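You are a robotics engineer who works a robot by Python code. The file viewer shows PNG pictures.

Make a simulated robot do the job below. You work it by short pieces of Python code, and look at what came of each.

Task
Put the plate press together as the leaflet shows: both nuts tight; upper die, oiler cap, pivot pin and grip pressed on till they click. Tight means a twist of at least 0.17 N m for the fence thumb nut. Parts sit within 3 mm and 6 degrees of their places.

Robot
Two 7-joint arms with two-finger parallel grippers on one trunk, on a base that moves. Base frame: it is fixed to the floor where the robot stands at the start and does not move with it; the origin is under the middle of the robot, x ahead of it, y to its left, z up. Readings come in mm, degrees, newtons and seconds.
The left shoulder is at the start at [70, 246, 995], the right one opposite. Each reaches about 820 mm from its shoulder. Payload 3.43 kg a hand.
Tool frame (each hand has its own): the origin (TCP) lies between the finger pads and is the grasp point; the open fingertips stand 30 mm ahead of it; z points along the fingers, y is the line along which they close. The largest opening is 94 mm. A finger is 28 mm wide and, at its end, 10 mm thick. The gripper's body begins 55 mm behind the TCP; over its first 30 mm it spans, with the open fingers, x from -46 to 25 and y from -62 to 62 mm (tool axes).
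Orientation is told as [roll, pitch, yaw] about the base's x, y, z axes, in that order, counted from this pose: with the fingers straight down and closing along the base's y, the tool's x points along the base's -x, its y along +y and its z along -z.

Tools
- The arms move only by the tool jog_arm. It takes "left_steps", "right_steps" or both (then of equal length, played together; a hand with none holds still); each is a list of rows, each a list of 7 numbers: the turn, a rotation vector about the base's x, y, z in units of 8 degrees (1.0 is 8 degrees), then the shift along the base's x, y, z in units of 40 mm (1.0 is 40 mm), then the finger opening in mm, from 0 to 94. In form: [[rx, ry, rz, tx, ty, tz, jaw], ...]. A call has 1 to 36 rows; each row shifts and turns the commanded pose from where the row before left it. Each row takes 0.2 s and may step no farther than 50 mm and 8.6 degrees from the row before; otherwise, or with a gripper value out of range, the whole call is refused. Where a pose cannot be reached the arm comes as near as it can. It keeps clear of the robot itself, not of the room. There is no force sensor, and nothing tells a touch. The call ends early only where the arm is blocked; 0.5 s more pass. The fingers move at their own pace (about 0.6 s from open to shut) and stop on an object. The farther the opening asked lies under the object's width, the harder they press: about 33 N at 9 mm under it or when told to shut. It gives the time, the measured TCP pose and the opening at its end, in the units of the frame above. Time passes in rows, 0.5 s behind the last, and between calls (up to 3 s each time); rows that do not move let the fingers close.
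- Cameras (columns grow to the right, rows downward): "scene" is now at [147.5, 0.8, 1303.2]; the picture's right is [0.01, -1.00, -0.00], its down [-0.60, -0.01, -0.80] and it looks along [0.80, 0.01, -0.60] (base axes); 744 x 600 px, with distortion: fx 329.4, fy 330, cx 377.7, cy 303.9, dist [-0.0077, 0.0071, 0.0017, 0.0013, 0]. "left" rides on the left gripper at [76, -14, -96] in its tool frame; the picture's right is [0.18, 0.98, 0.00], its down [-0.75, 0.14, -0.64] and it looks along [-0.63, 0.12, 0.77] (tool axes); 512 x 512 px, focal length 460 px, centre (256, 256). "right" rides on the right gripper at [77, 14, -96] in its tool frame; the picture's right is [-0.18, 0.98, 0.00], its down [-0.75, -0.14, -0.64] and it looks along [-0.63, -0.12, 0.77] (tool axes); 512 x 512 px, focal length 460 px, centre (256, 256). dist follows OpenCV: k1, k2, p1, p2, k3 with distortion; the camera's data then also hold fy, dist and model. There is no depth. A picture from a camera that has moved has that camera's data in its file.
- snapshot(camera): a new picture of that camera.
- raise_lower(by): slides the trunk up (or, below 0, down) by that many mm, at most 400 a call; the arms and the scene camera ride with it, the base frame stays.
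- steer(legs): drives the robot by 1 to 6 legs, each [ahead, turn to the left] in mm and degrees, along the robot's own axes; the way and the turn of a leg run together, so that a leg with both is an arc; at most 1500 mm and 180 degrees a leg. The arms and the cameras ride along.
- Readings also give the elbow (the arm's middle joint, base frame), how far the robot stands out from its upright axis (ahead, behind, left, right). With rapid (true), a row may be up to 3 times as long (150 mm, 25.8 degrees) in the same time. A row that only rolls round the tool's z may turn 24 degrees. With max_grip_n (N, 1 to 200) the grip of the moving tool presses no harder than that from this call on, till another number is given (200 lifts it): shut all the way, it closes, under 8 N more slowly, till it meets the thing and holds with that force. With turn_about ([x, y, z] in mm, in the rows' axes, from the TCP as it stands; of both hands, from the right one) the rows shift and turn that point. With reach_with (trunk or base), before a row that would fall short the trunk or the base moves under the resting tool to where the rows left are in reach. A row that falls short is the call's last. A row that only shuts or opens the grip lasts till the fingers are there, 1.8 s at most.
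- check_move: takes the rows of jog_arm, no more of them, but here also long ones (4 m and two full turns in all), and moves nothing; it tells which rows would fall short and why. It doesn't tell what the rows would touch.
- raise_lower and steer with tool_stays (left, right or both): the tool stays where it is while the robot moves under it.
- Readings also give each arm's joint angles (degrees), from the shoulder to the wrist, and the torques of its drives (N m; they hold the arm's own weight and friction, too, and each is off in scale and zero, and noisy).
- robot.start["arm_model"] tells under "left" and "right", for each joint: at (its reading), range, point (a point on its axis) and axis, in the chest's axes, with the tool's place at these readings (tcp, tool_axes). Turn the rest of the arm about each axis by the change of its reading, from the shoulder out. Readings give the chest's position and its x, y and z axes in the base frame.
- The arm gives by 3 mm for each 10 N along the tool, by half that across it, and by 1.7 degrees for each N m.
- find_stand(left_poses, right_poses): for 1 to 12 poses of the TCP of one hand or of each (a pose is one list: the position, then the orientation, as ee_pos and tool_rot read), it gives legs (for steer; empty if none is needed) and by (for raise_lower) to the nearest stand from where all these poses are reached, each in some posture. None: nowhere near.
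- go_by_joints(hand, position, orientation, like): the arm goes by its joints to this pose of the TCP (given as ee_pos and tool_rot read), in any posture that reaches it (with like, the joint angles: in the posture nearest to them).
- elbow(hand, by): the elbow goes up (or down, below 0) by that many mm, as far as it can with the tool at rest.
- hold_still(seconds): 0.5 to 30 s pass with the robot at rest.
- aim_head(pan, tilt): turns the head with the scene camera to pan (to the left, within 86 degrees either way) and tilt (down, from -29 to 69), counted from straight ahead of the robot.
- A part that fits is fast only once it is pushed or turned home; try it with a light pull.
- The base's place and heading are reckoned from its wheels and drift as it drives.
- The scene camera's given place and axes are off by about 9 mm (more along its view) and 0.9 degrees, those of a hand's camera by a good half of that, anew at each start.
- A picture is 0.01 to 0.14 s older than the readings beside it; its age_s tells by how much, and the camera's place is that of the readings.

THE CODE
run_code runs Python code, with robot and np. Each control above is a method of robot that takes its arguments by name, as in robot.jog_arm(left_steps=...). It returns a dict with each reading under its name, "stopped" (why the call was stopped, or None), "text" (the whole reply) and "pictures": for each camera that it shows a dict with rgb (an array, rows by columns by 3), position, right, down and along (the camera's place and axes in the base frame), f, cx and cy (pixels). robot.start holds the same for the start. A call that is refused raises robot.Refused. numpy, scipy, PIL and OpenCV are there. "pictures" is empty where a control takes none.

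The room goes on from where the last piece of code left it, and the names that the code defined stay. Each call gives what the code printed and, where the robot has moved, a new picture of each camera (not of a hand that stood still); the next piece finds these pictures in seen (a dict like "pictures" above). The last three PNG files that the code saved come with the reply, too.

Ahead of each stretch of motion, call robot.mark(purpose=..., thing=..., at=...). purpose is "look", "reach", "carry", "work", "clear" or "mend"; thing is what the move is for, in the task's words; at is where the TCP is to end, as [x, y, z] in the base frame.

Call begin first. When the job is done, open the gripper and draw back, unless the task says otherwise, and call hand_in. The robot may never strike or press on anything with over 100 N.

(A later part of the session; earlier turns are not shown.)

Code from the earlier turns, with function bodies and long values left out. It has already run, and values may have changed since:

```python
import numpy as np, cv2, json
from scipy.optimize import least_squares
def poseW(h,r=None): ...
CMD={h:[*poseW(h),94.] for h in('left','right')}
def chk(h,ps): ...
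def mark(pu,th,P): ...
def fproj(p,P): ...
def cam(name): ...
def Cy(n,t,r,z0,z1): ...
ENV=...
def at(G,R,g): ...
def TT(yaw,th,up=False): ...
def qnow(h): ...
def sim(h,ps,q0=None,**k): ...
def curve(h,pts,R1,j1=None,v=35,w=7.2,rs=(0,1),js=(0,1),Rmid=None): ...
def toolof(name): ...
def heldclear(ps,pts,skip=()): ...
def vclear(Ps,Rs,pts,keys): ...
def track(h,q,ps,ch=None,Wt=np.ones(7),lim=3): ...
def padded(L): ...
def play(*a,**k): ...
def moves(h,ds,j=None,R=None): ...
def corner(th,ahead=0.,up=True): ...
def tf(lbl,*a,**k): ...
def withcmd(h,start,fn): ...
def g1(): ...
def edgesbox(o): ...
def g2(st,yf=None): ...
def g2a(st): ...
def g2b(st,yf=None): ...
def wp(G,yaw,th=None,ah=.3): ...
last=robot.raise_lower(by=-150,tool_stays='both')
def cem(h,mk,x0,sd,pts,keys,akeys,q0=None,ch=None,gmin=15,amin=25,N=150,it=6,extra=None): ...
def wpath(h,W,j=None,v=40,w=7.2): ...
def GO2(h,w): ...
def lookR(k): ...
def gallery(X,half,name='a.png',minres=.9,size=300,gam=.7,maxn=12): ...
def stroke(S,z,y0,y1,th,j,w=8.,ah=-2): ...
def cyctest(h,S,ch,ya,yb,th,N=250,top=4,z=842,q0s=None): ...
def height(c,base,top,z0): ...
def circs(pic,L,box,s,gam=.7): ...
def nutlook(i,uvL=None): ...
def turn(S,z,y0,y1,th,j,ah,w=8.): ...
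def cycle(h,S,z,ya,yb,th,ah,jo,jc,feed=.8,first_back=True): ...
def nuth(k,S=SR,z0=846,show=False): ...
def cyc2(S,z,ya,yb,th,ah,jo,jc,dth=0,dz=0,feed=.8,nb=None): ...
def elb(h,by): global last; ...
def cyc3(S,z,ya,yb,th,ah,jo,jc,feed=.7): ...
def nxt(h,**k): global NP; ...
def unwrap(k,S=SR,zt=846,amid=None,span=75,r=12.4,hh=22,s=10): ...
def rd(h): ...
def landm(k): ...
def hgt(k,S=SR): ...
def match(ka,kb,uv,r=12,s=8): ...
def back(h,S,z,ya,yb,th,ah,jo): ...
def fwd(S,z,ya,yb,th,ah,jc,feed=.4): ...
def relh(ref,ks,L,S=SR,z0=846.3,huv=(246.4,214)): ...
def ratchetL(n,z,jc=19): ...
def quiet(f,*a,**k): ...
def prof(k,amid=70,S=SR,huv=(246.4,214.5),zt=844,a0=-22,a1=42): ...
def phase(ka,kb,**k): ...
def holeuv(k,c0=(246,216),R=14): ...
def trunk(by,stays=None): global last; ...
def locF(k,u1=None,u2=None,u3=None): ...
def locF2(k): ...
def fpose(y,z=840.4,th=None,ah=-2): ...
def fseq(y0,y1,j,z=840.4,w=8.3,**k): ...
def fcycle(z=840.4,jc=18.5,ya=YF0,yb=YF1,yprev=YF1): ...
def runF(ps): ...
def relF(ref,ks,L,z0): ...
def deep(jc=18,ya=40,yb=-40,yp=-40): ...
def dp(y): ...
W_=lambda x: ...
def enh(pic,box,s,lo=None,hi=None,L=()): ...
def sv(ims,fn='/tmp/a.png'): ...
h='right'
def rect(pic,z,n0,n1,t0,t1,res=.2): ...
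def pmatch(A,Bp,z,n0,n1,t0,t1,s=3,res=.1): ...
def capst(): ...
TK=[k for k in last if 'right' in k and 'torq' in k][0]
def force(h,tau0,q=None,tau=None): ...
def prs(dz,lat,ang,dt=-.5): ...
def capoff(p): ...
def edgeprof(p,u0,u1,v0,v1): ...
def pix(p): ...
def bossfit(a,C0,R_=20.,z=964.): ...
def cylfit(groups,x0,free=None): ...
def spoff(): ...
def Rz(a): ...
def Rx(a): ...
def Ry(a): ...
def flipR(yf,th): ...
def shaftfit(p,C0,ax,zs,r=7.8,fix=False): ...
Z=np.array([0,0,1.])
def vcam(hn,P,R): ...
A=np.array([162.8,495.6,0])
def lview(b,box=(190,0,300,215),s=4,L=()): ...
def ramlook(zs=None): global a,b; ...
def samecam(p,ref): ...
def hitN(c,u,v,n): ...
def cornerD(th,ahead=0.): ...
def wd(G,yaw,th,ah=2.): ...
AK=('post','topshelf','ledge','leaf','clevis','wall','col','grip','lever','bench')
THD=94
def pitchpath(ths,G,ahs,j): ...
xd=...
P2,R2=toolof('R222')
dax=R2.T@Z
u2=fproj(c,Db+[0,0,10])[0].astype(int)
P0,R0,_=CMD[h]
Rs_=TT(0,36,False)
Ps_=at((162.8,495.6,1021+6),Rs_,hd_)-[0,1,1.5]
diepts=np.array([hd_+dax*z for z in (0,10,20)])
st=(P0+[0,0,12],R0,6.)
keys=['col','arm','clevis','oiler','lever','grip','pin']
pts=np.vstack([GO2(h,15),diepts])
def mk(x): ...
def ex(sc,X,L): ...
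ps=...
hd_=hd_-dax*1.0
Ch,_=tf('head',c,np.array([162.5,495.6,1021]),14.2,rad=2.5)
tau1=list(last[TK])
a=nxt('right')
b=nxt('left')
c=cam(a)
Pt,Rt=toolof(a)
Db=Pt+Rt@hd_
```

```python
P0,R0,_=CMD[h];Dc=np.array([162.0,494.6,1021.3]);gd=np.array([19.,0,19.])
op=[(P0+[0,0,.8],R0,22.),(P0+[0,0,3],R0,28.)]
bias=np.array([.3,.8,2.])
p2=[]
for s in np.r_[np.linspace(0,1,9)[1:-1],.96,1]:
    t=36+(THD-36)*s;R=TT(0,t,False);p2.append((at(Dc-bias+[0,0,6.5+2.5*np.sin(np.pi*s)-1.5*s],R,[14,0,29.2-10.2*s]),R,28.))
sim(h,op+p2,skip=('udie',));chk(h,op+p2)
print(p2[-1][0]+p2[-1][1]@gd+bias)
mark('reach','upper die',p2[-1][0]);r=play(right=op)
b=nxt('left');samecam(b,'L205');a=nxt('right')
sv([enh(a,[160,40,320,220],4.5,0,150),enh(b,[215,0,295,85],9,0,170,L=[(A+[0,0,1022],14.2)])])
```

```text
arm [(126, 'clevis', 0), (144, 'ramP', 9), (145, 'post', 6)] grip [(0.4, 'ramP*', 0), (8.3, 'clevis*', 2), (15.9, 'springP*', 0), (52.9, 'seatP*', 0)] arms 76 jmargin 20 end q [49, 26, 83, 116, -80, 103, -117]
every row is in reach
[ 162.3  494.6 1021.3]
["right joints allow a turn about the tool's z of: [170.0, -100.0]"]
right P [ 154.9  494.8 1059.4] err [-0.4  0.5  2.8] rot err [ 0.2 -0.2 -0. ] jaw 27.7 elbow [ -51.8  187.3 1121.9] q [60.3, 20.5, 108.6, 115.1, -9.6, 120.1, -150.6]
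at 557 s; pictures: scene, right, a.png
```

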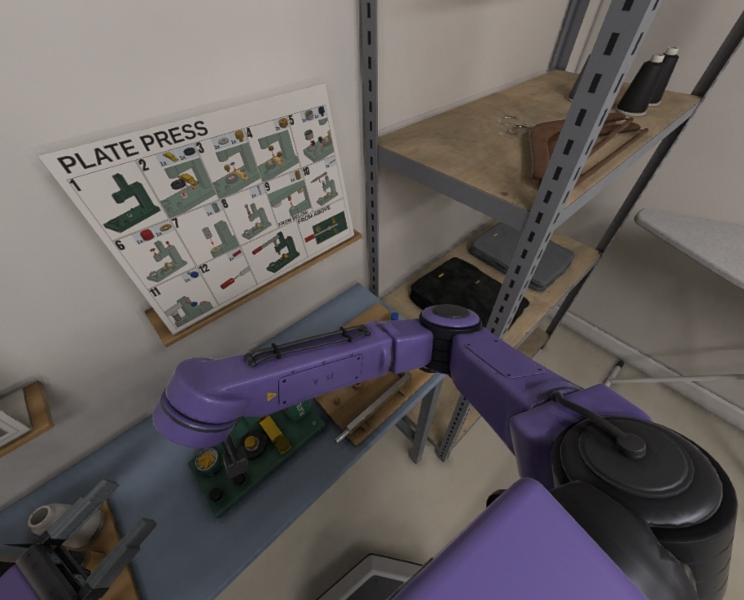

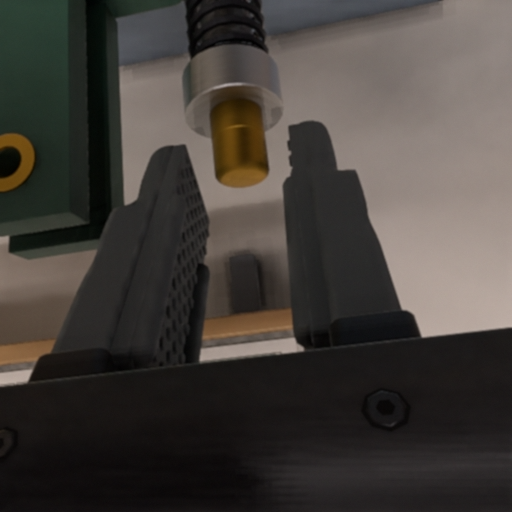

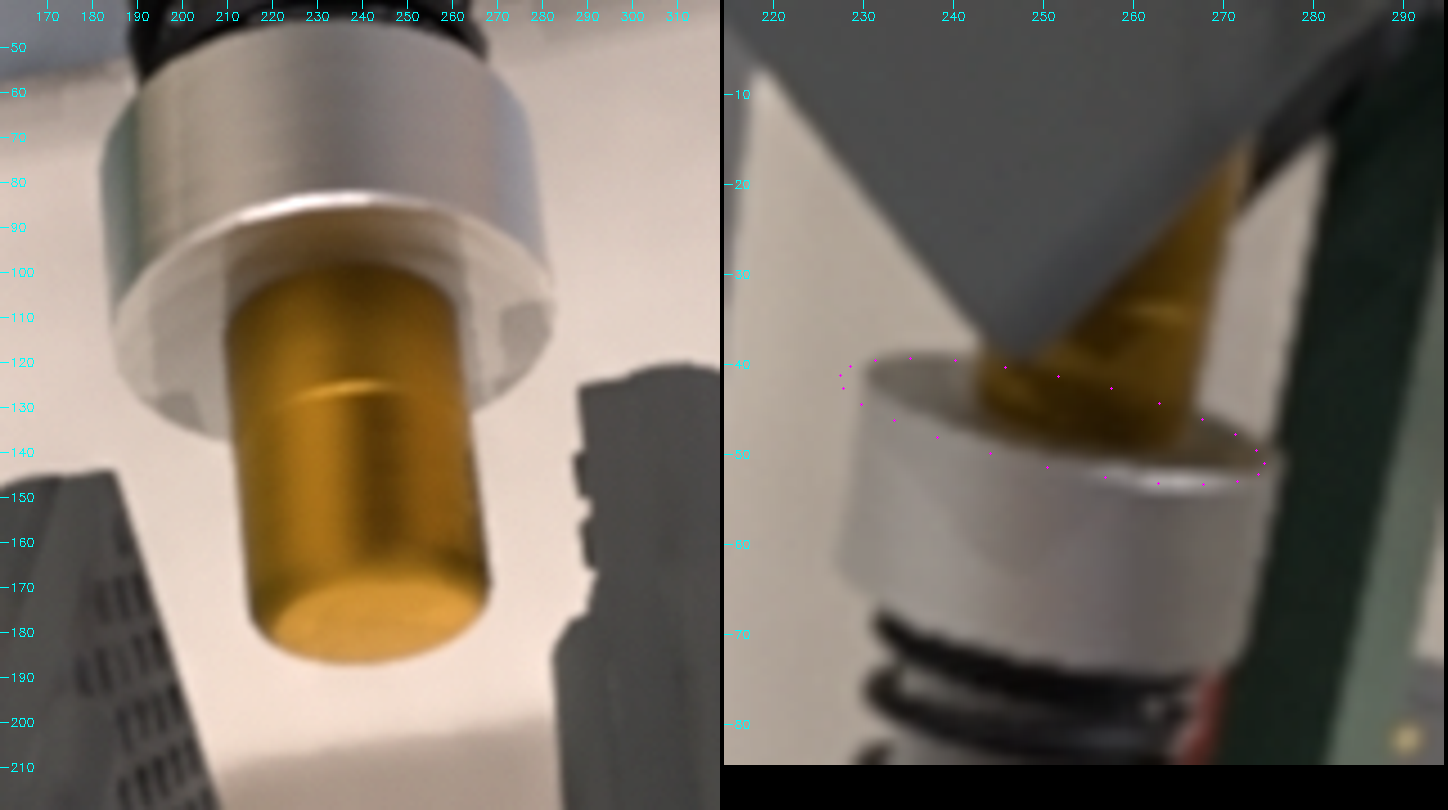

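```python
afree=a
r=play(right=p2)
a=nxt('right');b=nxt('left');samecam(b,'L205');c=cam(a);Pt,Rt=toolof(a);print(a,b,'tool point',Pt+Rt@gd)
xd=cylfit([(afree,[(209,113),(214,105),(224,99.5),(238,97.5),(251,99.5),(259,105)],1021.3,'r')],dict(n=162,t=495,r=7.4,z=830),free=['n','t'])
Dn=np.array([xd['n'],xd['t'],0]);shaftfit(a,Dn,Z,[1030,1034,1038],r=7.4)
sv([enh(a,[160,80,320,260],4.5,0,170,L=[(Dn+[0,0,1021.3],7.4),(Dn+[0,0,1039.9],7.4),(np.array([161.8,494.6,1021.3]),14.2)]),enh(b,[215,0,295,85],9,0,170,L=[(A+[0,0,1022],14.2)])])
```

```text
["right joints allow a turn about the tool's z of: [290.0, -100.0]"]
right P [ 142.3  494.6 1039.2] err [0.5 0.8 2.3] rot err [ 0.1 -0.2  0. ] jaw 27.7 elbow [ -97.5  166.7 1075.5] q [49.8, 26.1, 83.0, 115.4, -80.3, 103.3, -116.7]
R230 L231 tool point [ 162.6  494.2 1020.6]
{'n': 160.24, 't': 495.14, 'r': 7.4, 'z': 830.0} [-0.1 -0.   0.1  0.  -0.  -0.1]
R230 lat dir [ 0.1  1.  -0. ] [(1030.0, 0.02, 7.18), (1034.0, 0.05, 7.21), (1038.0, -0.03, 7.2)]
at 559 s; pictures: scene, right, a.png
```

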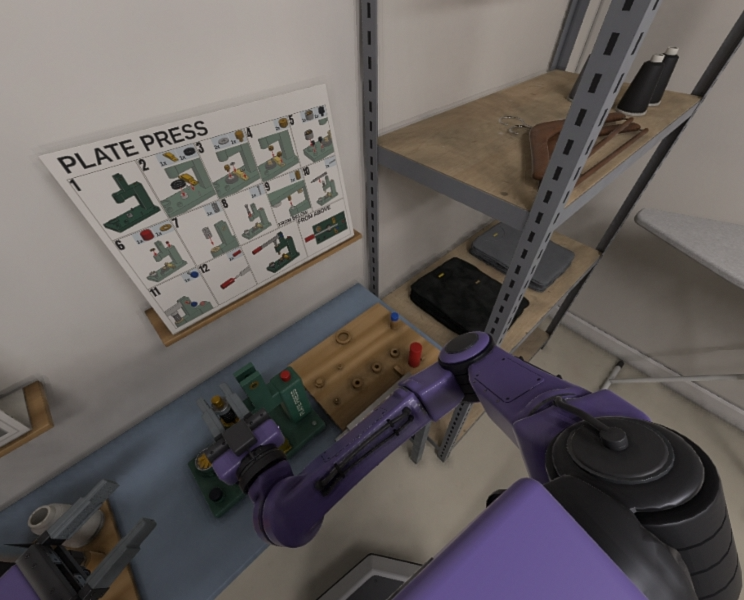

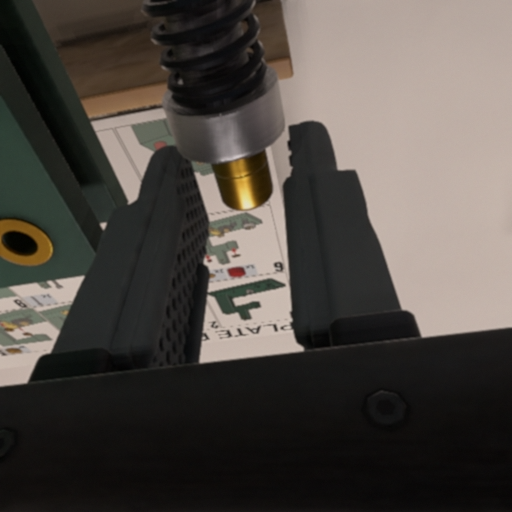

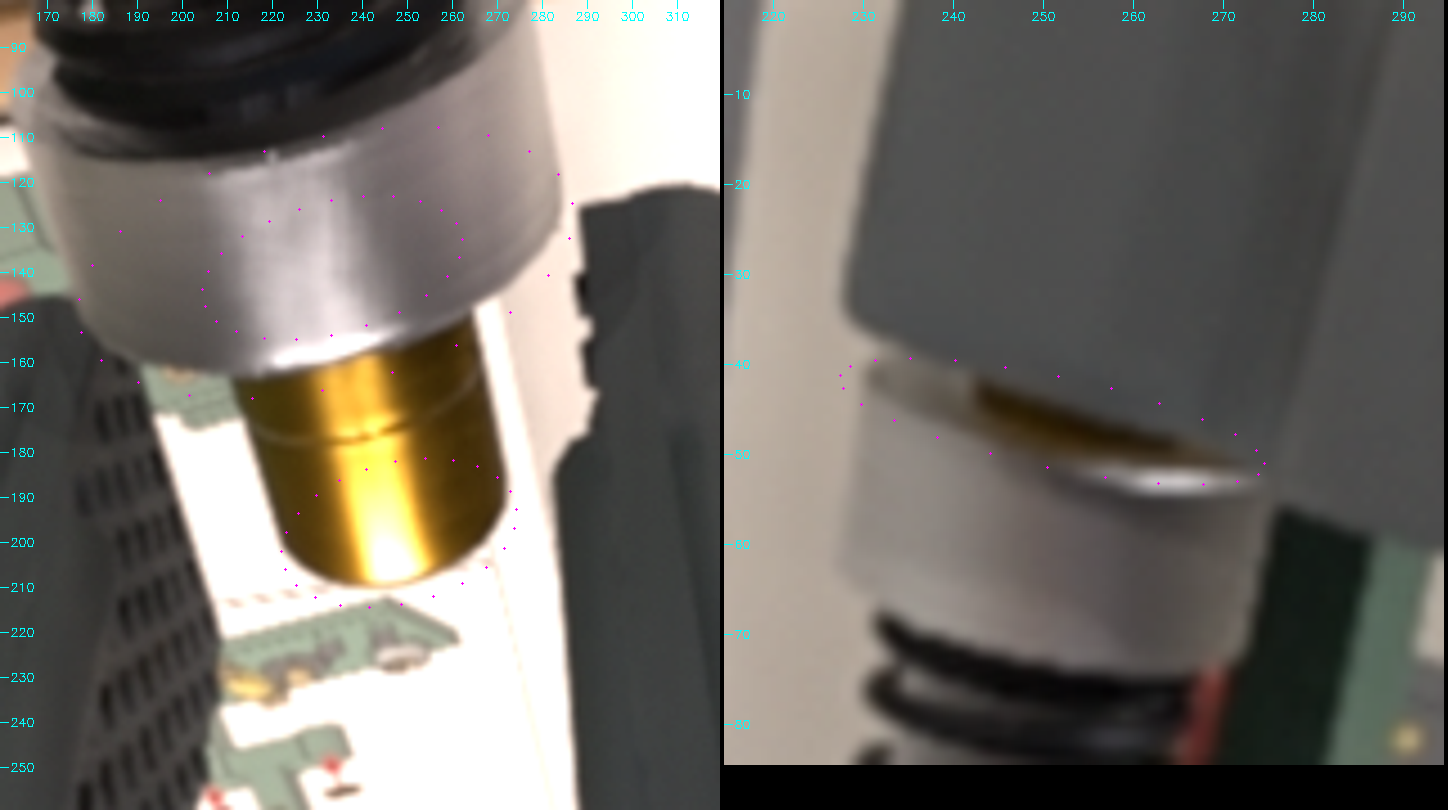

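```python
r=play(right=moves(h,[(0,.9,.6)],20)+moves(h,[(0,.9,.6)]*3,2))
a2=nxt('right');c=cam(a2);Pt,Rt=toolof(a2);print(a2,'tool point',Pt+Rt@gd)
def ringfit(groups,x0,ax=Z):
    "groups: (pic,uvs,dz,r); fits the centre of coaxial circles by pixel distance"
    u_=np.cross(ax,[.3,1,.1]);u_/=np.linalg.norm(u_);v_=np.cross(ax,u_);an=np.linspace(0,2*np.pi,1441)
    def res(x):
        o=[]
        for p,uv,dz,rr in groups:
            U=fproj(cam(p) if isinstance(p,str) else p,x+ax*dz+rr*(np.outer(np.cos(an),u_)+np.outer(np.sin(an),v_)))
            for q in uv:
                i=np.linalg.norm(U-q,axis=1).argmin();t_=U[min(i+1,1440)]-U[max(i-1,0)];t_/=np.linalg.norm(t_);d=np.array(q)-U[i];o.append(d[0]*t_[1]-d[1]*t_[0])
        return o
    s=least_squares(res,np.array(x0,float),diff_step=1e-5);print(s.x.round(2),np.round(s.fun,1));return s.x
Dseam=ringfit([(afree,[(222,127.5),(236,124.3),(248,125)],0,7.4),(a,[(216,174),(226,177.5),(240,176.5),(254,171),(264,163)],0,7.4)],[161,495,1029])
Dbot=ringfit([(afree,[(209,113),(214,105),(224,99.5),(238,97.5),(251,99.5),(259,105)],0,7.4),(afree,[(222,127.5),(236,124.3),(248,125)],7.6,7.4),(a,[(216,174),(226,177.5),(240,176.5),(254,171),(264,163)],7.6,7.4)],[161,495,1021])
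sv([enh(a,[180,120,300,230],6,0,200),enh(a2,[180,120,300,230],6,0,200)])
```

```text
["right joints allow a turn about the tool's z of: [290.0, -100.0]"]
right P [ 142.8  496.9 1040.9] err [1.1 2.2 3.4] rot err [ 0.1 -0.2  0. ] jaw 13.8 elbow [ -97.2  170.5 1077. ] q [49.9, 25.8, 83.0, 115.3, -80.2, 103.4, -116.9]
R232 tool point [ 163.4  496.5 1022. ]
[ 161.2  494.9 1028.5] [-0.3 -0.1  0.4 -0.3  0.2  0.1 -0.2  0.2]
[ 161.1  495.  1020.8] [ 0.4 -0.2 -0.6 -0.4 -0.4  0.   0.   0.4  1.  -0.1  0.3  0.1 -0.3 -0. ]
at 560 s; pictures: scene, right, a.png
```

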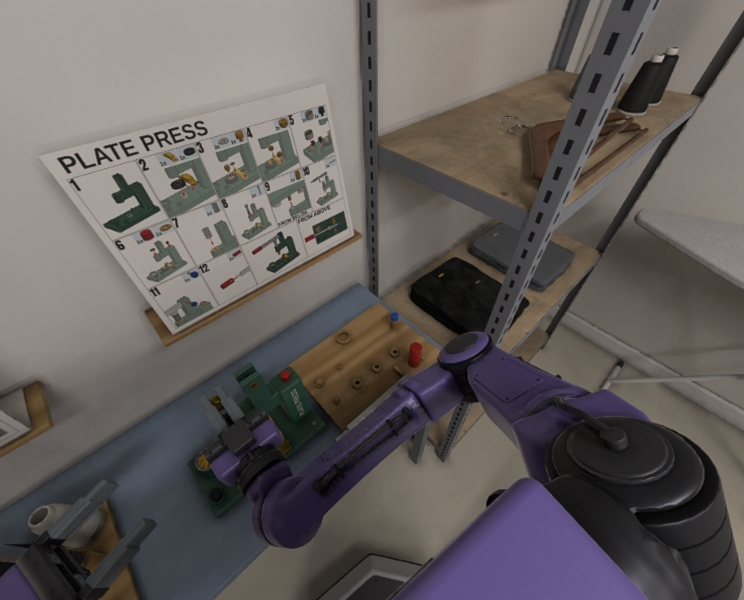

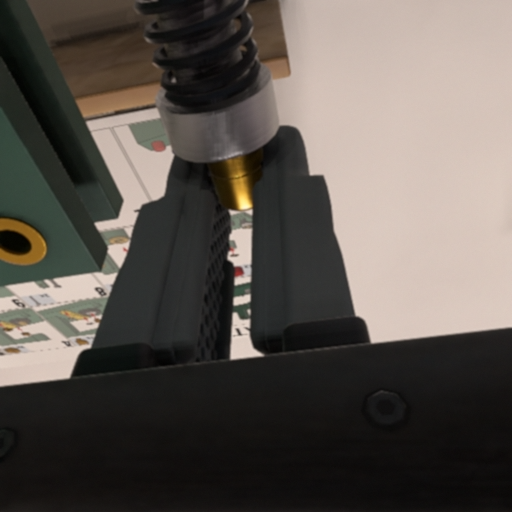

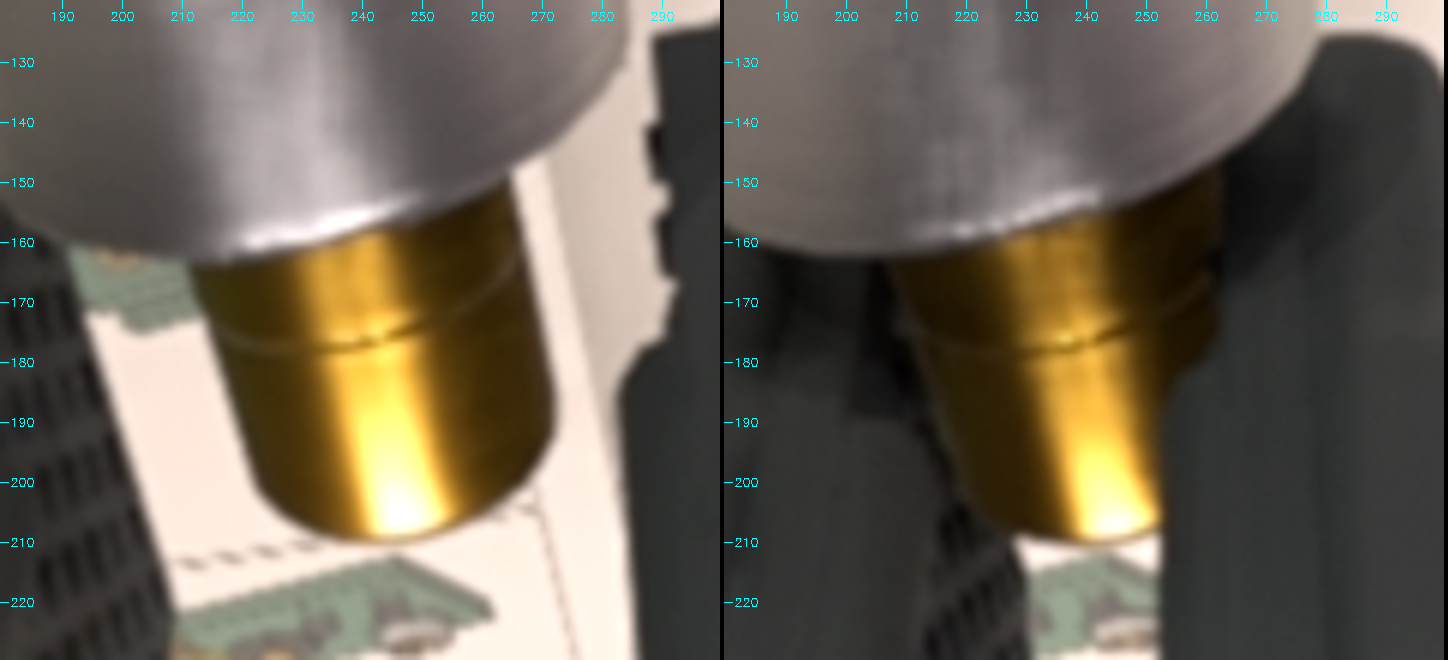

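```python
hdie=np.array([18.7,0,17.5]);P0,R0,_=CMD[h];dax=-(poseW(h)[1].T@Z)   # points out of the hole
Rf=TT(0,180-THD,True);print(Rf@dax)
Pf=at((162.5,495.4,896.5),Rf,hdie)-[.3,1,1.8]
st=(P0+[0,0,6],R0,2.)
p3=[st]+withcmd(h,st,lambda:curve(h,[P0+[-35,0,9],(88,494,1005),(86,494,930),(92,494,890),Pf+[-28,0,-2],Pf+[-8,0,-2],Pf],Rf,rs=(.13,.86),w=8.4,Rmid=[Rx(180*s)@R0 for s in (.25,.5,.75)]))
print(len(p3));q3=sim(h,p3,skip=('udie',),w=14);sim(h,p3[3:-3],skip=('udie',),w=14,q0=track(h,qnow(h),p3[:3])[-1][0]);chk(h,p3)
heldclear(p3,np.array([hdie-dax*z+np.array([0,7.4*np.cos(x),7.4*np.sin(x)]) for z in (0,20) for x in np.arange(6)]),('udie',))
print([p[0].round().tolist() for p in p3])
```

```text
[-0.  0.  1.]
26
 arm [(51, 'bench', 25), (84, 'tang', 25), (85, 'lever', 25)] grip [(8.6, 'ramP*', 0), (10.7, 'ldieP*', 24), (11.7, 'ramtipP*', 25), (16.2, 'clevis*', 0)] arms 76 jmargin 22 end q [43, 19, 74, 92, -79, 97, 84]
 arm [(79, 'bench', 19), (113, 'tang', 19), (114, 'lever', 19)] grip [(20.0, 'ramP*', 0), (23.4, 'boss*', 16), (24.7, 'clevis*', 0), (25.7, 'ramtipP*', 19)] arms 76 jmargin 23 end q [40, 21, 73, 98, -85, 104, 70]
every row is in reach
 held [(4.1, 'ramP', 0), (6.8, 'ramtipP', 25), (19.6, 'springP', 0), (23.7, 'ldieP', 24)]
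[[142.0, 495.0, 1044.0], [108.0, 495.0, 1047.0], [103.0, 495.0, 1045.0], [98.0, 495.0, 1040.0], [94.0, 494.0, 1031.0], [91.0, 494.0, 1021.0], [89.0, 494.0, 1011.0], [88.0, 494.0, 1003.0], [87.0, 494.0, 995.0], [87.0, 494.0, 986.0], [87.0, 494.0, 978.0], [87.0, 494.0, 970.0], [86.0, 494.0, 961.0], [86.0, 494.0, 953.0], [86.0, 494.0, 944.0], [86.0, 494.0, 936.0], [86.0, 494.0, 927.0], [87.0, 494.0, 918.0], [88.0, 494.0, 909.0], [89.0, 494.0, 901.0], [91.0, 494.0, 893.0], [94.0, 494.0, 887.0], [100.0, 494.0, 881.0], [110.0, 494.0, 876.0], [132.0, 494.0, 875.0], [143.0, 494.0, 877.0]]
at 560 s; pictures: scene
```

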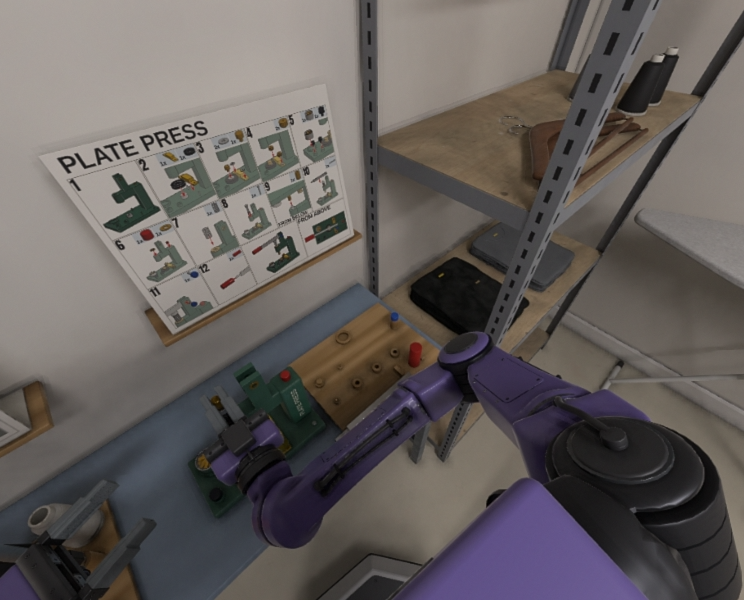

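```python
mark('carry','upper die',Pf+[0,0,14])
r=play(right=p3)
a=nxt('right');b=nxt('left');samecam(b,'L205');c=cam(a);Pt,Rt=toolof(a);Dt=Pt+Rt@hdie;print(a,b,'die top',Dt,Rt@dax)
u2=fproj(c,Dt)[0].astype(int)
sv([enh(a,[u2[0]-70,u2[1]-90,u2[0]+70,u2[1]+70],5,0,170,L=[(Dt,7.4),(A+[0,0,902],3.7),(A+[0,0,910],7.95)]),enh(b,[195,190,255,255],12,0,170,L=[(Dt+[0,0,1],7.4)])])
```

```text
["right joints allow a turn about the tool's z of: [90.0, -290.0]"]
right P [144.2 495.9 880.1] err [0.7 1.5 2.8] rot err [0.1 0.3 0.2] jaw 13.8 elbow [-111.9  200.7 1041.3] q [43.4, 19.0, 74.6, 91.9, -78.1, 96.3, 83.4]
R233 L234 die top [162.9 494.5 895.7] [0. 0. 1.]
at 566 s; pictures: scene, right, a.png
```

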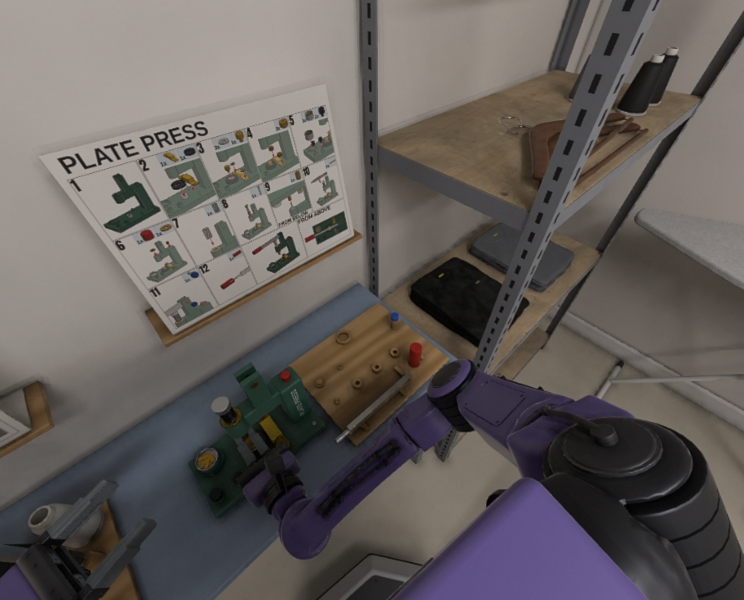

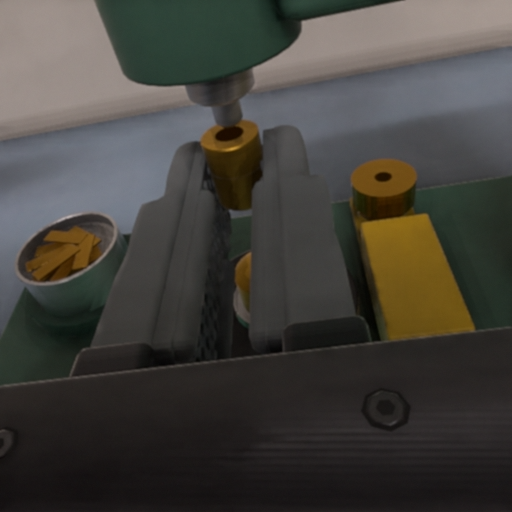

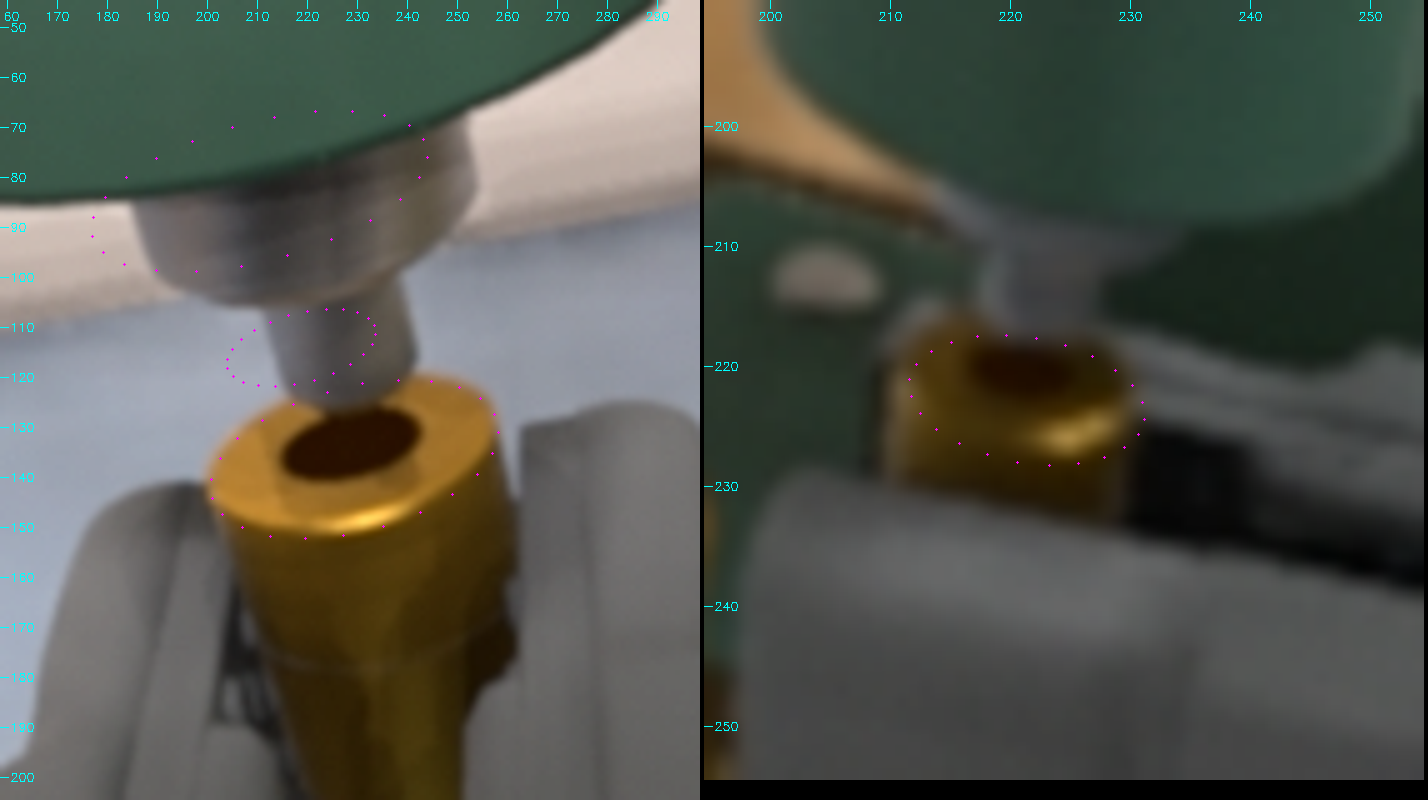

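```python
A2=np.array([162.8,493.4,0])
shaftfit(a,A2,Z,[902,903.5],r=3.6);shaftfit(a,A2,Z,[909.5],r=7.95)
Hh,_=tf('hole',c,Dt+[0,0,.3],3.7,rad=3.);tf('die',c,Dt+[0,0,.3],7.4,rad=2.)
print('hole rel',Hh-A2)
cl=cam(b)
def lat(c,uv,z,A0):
    X=A0+[0,0,z];v=X-c['position'];v[2]=0;l=np.cross(Z,v/np.linalg.norm(v))
    s=least_squares(lambda x:fproj(c,X+l*x[0]+Z*x[1])[0]-uv,[0,0]);return s.x.round(2),l.round(2)
print('L nub',lat(cl,(222.75,214),904,A),'L hole',lat(cl,(220.8,220.2),897,A),'L die',lat(cl,(219.6,227),892,A))
print('R nub',lat(c,(226.6,112),903,A2),'R hole',lat(c,(228.7,133.3),896,A2))
```

```text
R233 lat dir [-0.1  1.   0. ] [(902.0, 0.15, 3.4), (903.5, 0.15, 3.4)]
R233 lat dir [-0.1  1.   0. ] [(909.5, 0.14, 7.85)]
hole [163.6 494.6 896. ] 3.57 0.11 [228.7 133.3]
die [163.1 494.5 896. ] 7.33 0.21 [228.9 134.3]
hole rel [  0.8   1.2 896. ]
L nub (array([0. , 1.1]), array([ 1. ,  0.2, -0. ])) L hole (array([0.7, 2.6]), array([ 1. ,  0.2, -0. ])) L die (array([0.7, 1.5]), array([ 1. ,  0.2, -0. ]))
R nub (array([ 0.2, -0.9]), array([-0.1,  1. ,  0. ])) R hole (array([1. , 0.6]), array([-0.1,  1. ,  0. ]))
at 566 s; pictures: none, as the robot has not moved
```

```python
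tau1=list(last[TK])
r=play(right=moves(h,[(-.3,-.7,2),(-.3,-.7,4)]))
def dielook():
    global a,b
    a=nxt('right');b=nxt('left');samecam(b,'L205');c=cam(a);Pt,Rt=toolof(a);Dt=Pt+Rt@hdie;print(a,b,'die top',Dt,force(h,tau1))
    o=shaftfit(a,A2,Z,[909.5,911],r=7.95);Hh,_=tf('die',c,Dt+[0,0,.3],7.4,rad=2.);print('die lat',((Hh-A2)@[-.1,.995,0]-o[0][1]).round(2))
    shaftfit(b,A,Z,[Dt[2]-3,Dt[2]-4.5],r=7.4)
    sv([enh(a,[160,40,300,200],5,0,170),enh(b,[195,185,255,250],12,0,170)])
dielook()
```

```text
["right joints allow a turn about the tool's z of: [90.0, -290.0]"]
right P [143.1 495.5 883.2] err [-0.   1.8  1.9] rot err [0.1 0.2 0.1] jaw 13.8 elbow [-107.5  199.  1045.7] q [43.6, 19.5, 74.7, 92.9, -78.1, 96.5, 82.8]
R235 L236 die top [162.4 494.4 899.6] [-1.3 -1.5  2.3]
R235 lat dir [-0.1  1.   0. ] [(909.5, 0.86, 7.79), (911.0, 0.83, 7.76)]
die [162.6 494.4 899.9] 7.42 0.15 [228.7 134.3]
die lat 0.19
L236 lat dir [ 1.   0.2 -0. ] [(896.5596457936686, -0.55, 7.62), (895.0596457936686, -0.54, 7.78)]
at 567 s; pictures: scene, right, a.png
```

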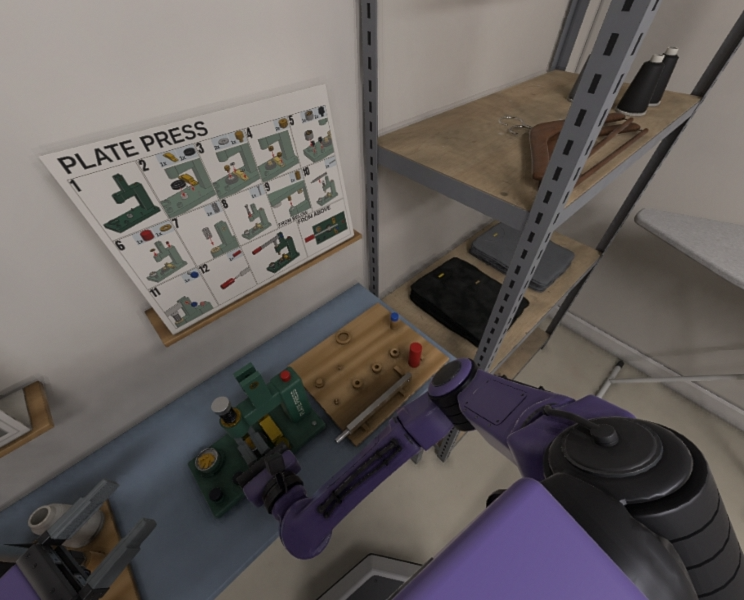

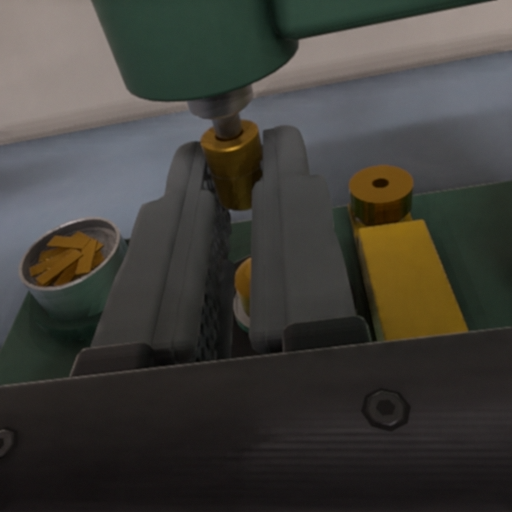

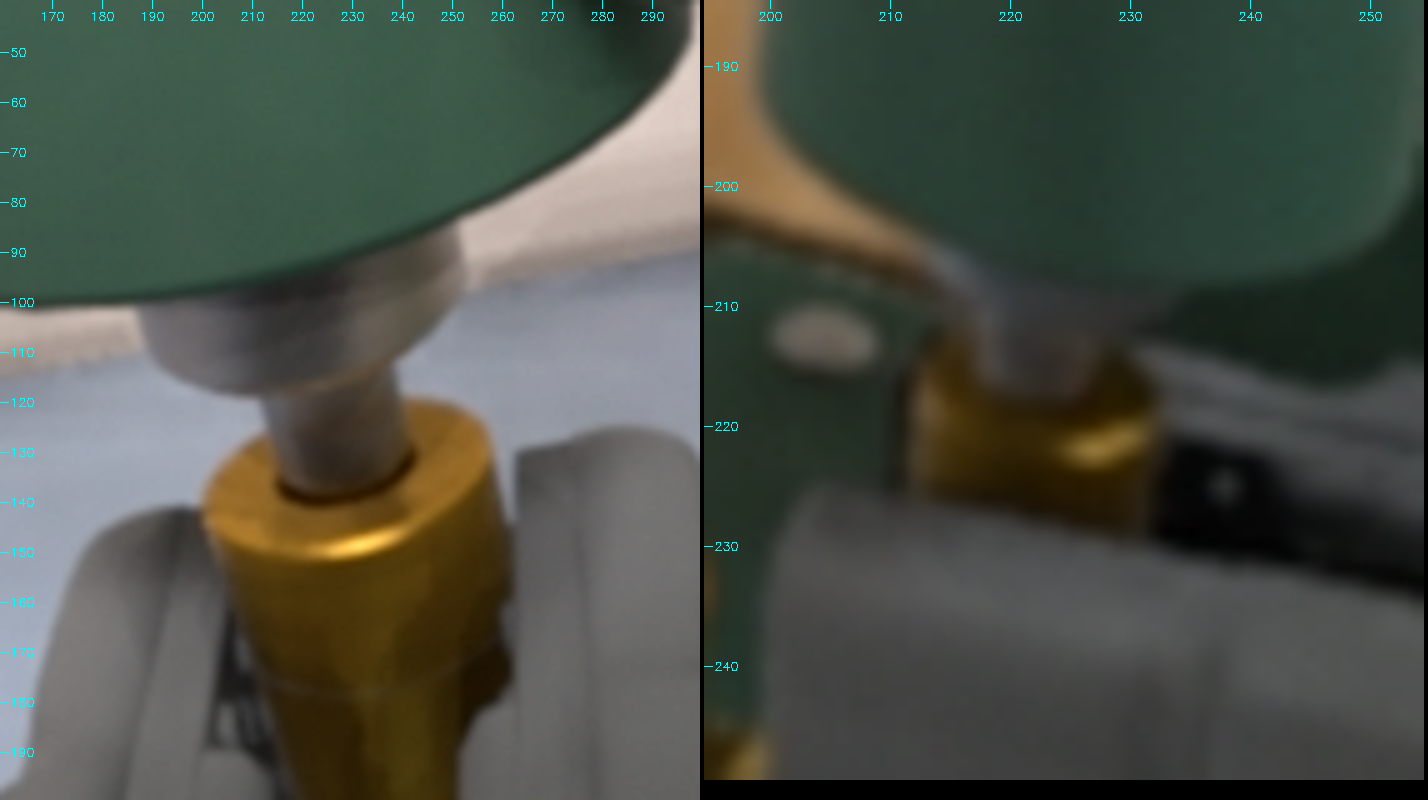

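```python
mark('work','upper die',CMD[h][0]+[0,0,9])
r=play(right=moves(h,[(.4,0,1.5),(.4,0,3.5),(.4,0,5.5),(.4,0,7.5)]))
dielook()
sv([enh('L236',[215,25,295,85],8,0,170),enh(b,[215,25,295,85],8,0,170)],'/tmp/b.png')
```

```text
["right joints allow a turn about the tool's z of: [90.0, -290.0]"]
right P [144.  496.3 892. ] err [0.5 2.6 3.2] rot err [0.1 0.2 0. ] jaw 13.8 elbow [-106.6  196.9 1045.8] q [44.2, 20.0, 75.0, 94.6, -77.6, 96.9, 81.6]
R237 L238 die top [162.6 495.3 908.7] [-0.2 -1.4  3.9]
R237 lat dir [-0.1  1.   0. ] [(909.5, 1.91, 7.34), (911.0, 1.84, 7.48)]
die [162.5 495.4 909. ] 7.5 0.09 [228.6 135. ]
die lat 0.13
L238 lat dir [ 1.   0.2 -0. ] [(905.712635903153, -0.45, 7.81), (904.212635903153, 0.89, 9.3)]
at 568 s; pictures: scene, right, a.png, b.png
```

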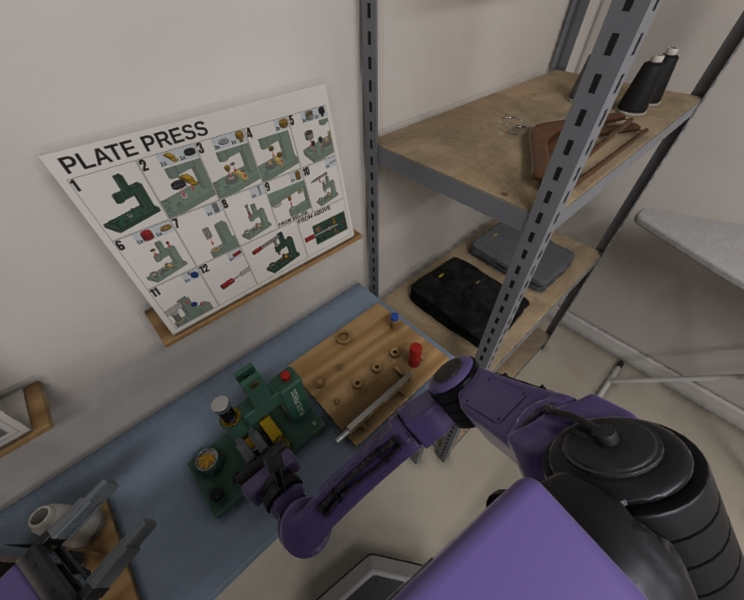

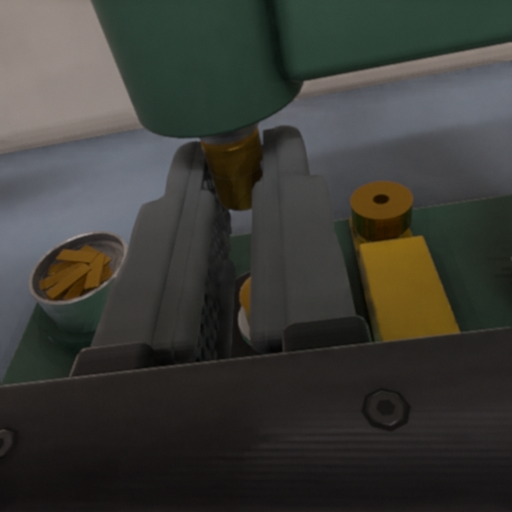

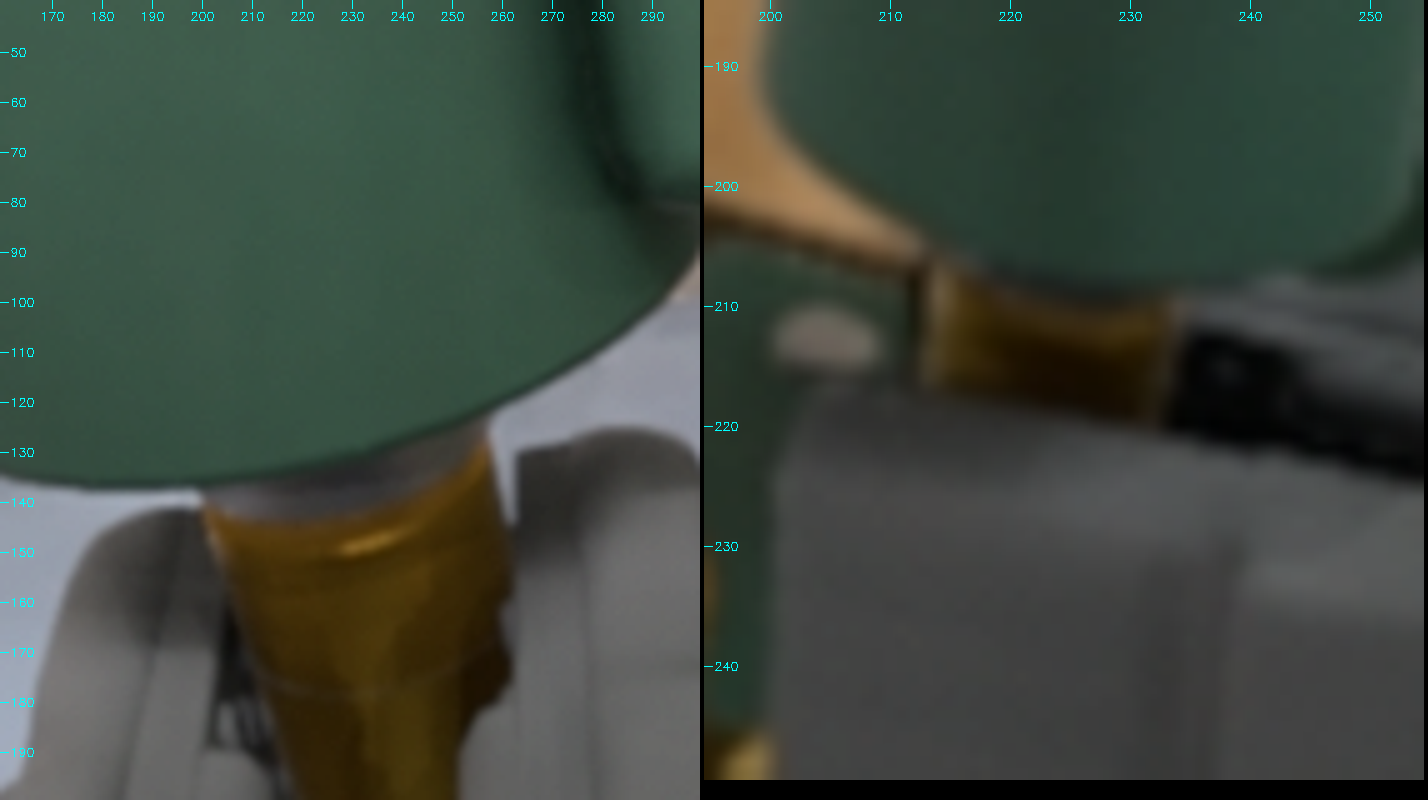

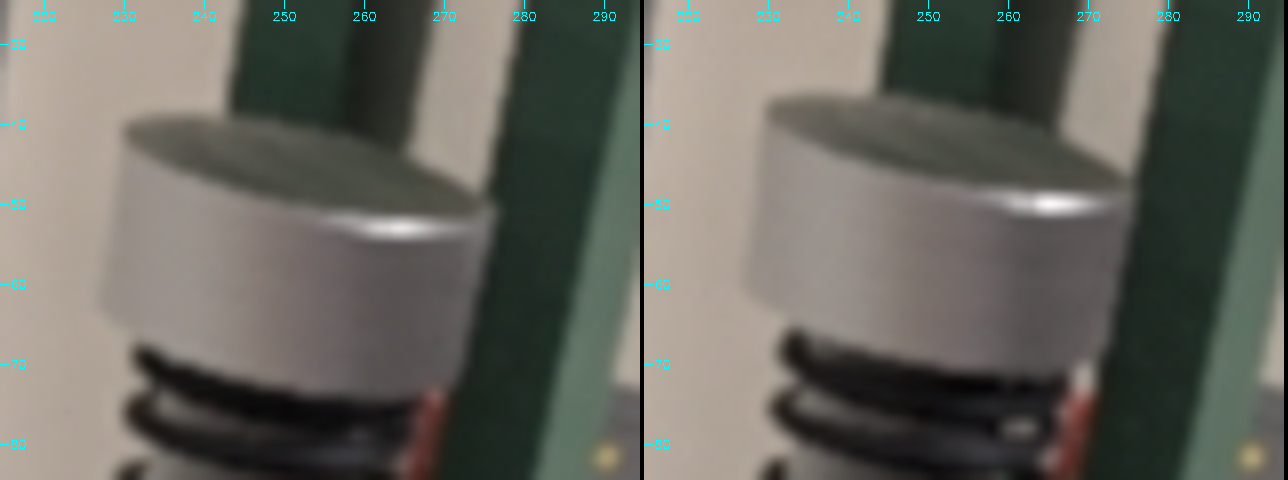

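```python
hl='left'
RP=TT(-72,40,True);PP=at((162.0,495.3,1023+7),RP,corner(40,0))+[0,-1,3]
pl=curve(hl,[(125,620,1045),PP+[-8,30,14],PP],RP,5,v=32,js=(.1,.8),rs=(0,.9))
ENV['ramP']=Cy(162.5,495.6,14.3,1007,1023.5)
ql=sim(hl,pl+[(PP-[0,0,10],RP,5)],qo=qnow('right'),skip=());chk(hl,pl);print([p[0].round().tolist() for p in pl])
print(last['left_joint torques'])
```

```text
arm [(46, 'pole', 3), (65, 'wpins', 0), (115, 'tpins', 0)] grip [(-1.1, 'ramP*', 10), (14.4, 'clevis*', 9), (16.4, 'springP*', 10), (47.3, 'pole', 0)] arms 54 jmargin 14 end q [147, -8, 16, 118, 100, -30, 56]
every row is in reach
[[116.0, 661.0, 1025.0], [120.0, 642.0, 1035.0], [124.0, 623.0, 1044.0], [129.0, 603.0, 1053.0], [135.0, 584.0, 1063.0], [142.0, 564.0, 1072.0], [148.0, 544.0, 1077.0], [153.0, 525.0, 1077.0], [157.0, 510.0, 1070.0], [160.0, 502.0, 1064.0]]
[11.14, -2.33, 3.49, 0.46, 0.05, -0.78, 0.05]
at 568 s; pictures: scene
```

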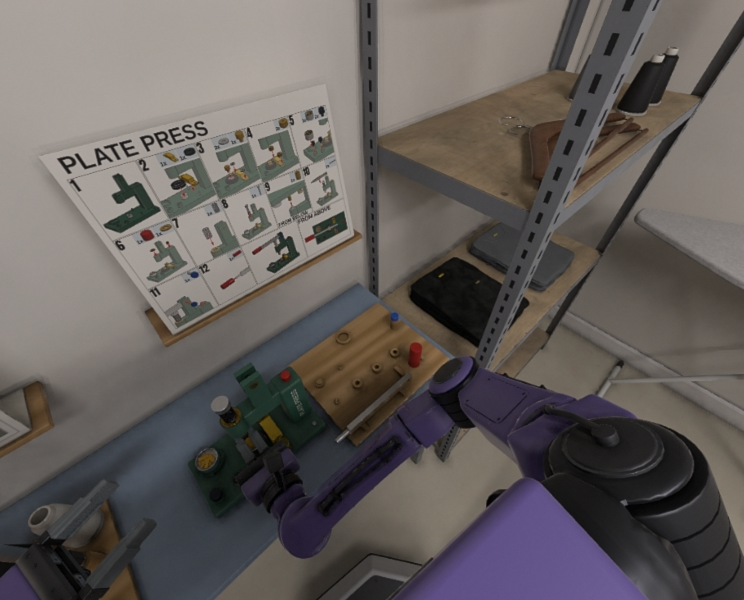

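```python
mark('reach','ram',PP-[0,0,8])
r=play(left=pl)
b=nxt('left');a=nxt('right');cl=cam(b);Pl,Rl=toolof(b);print(b,'corner',Pl+Rl@corner(40,0),last['left_joint torques'])
Chl,_=tf('head',cl,np.array([162.5,495.5,1023]),14.2,rad=3.)
u2=fproj(cl,Chl)[0].astype(int)
sv([enh(b,[u2[0]-90,u2[1]-100,u2[0]+90,u2[1]+80],4.5,0,200,L=[(Chl,14.2)])])
```

```text
["left joints allow a turn about the tool's z of: [60.0, -110.0]"]
left P [ 160.3  503.8 1063.2] err [ 0.8  1.8 -1.2] rot err [ 0.1  0.3 -0.2] jaw 4.6 elbow [ -46.9  706.1 1482.7] q [148.5, -8.7, 15.2, 117.5, 97.8, -31.4, 59.3]
L239 corner [ 162.   495.2 1032.1] [11.77, 4.5, 0.65, -4.77, 0.39, -0.3, 0.01]
head [ 163.   495.7 1023. ] 14.34 0.06 [238.9 220.2]
at 571 s; pictures: scene, left, a.png
```

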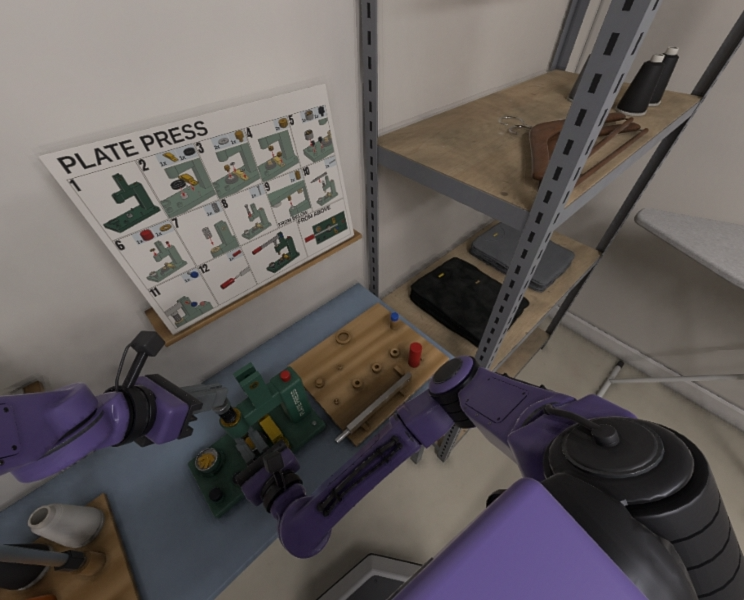

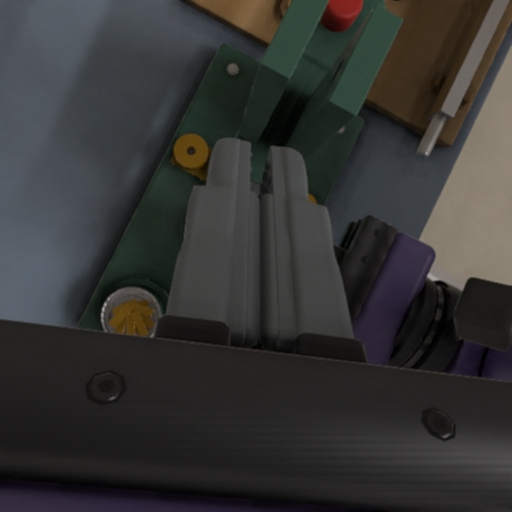

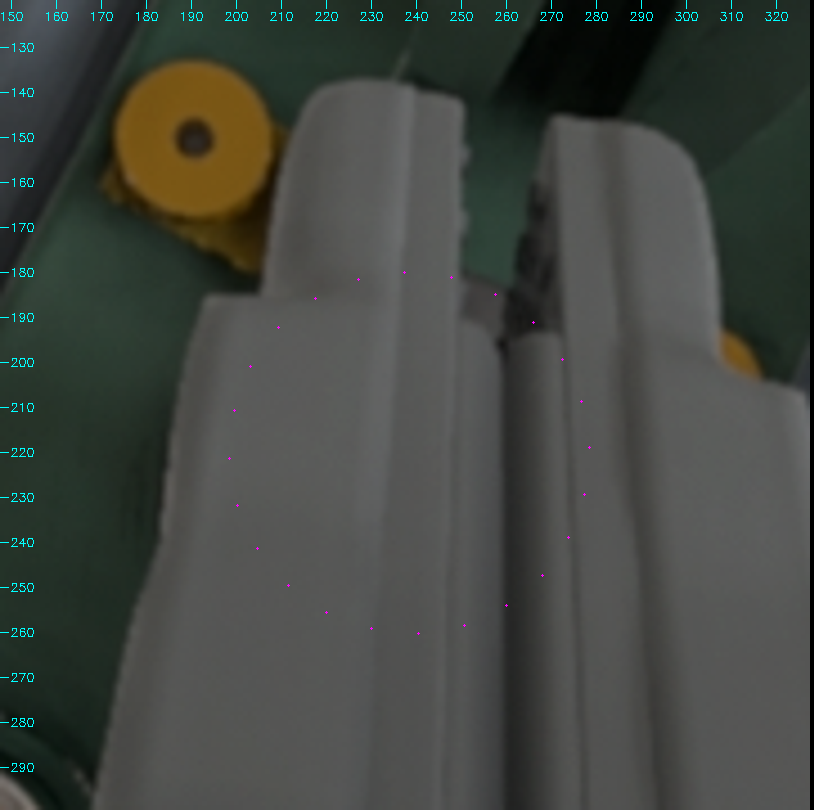

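```python
tauL=list(last['left_joint torques']);tauR=list(last[TK]);aref=a
mark('work','upper die',CMD[h][0])
r=play(left=moves(hl,[(.3,0,-5),(.3,0,-9),(.3,0,-12),(.3,0,-15)]),right=moves(h,[(0,-.3,0),(0,-.3,0),(0,-.3,2.5),(0,-.3,5)]))
def presslook():
    global a
    a=nxt('right');print(a,'F left',force(hl,tauL),'F right',force(h,tauR))
    sv([enh(aref,[180,100,280,220],7,0,130),enh(a,[180,100,280,220],7,0,130)])
presslook()
```

```text
["left joints allow a turn about the tool's z of: [40.0, -120.0]", "right joints allow a turn about the tool's z of: [90.0, -290.0]"]
left P [ 161.   503.2 1053.2] err [1.2 1.2 3.8] rot err [-0.5  0.1 -0.3] jaw 4.6 elbow [ -41.1  706.6 1478.5] q [146.7, -8.8, 14.8, 117.0, 100.8, -31.8, 55.9]
right P [143.1 495.  890.1] err [-0.5  1.6 -3.7] rot err [0.  1.1 0. ] jaw 13.8 elbow [-106.2  196.8 1047. ] q [44.4, 20.3, 75.1, 95.3, -76.6, 96.8, 81.0]
R241 F left [ -0.5   2.4 -13.6] F right [ 2.9 -2.1 19.6]
at 572 s; pictures: scene, left, a.png
```

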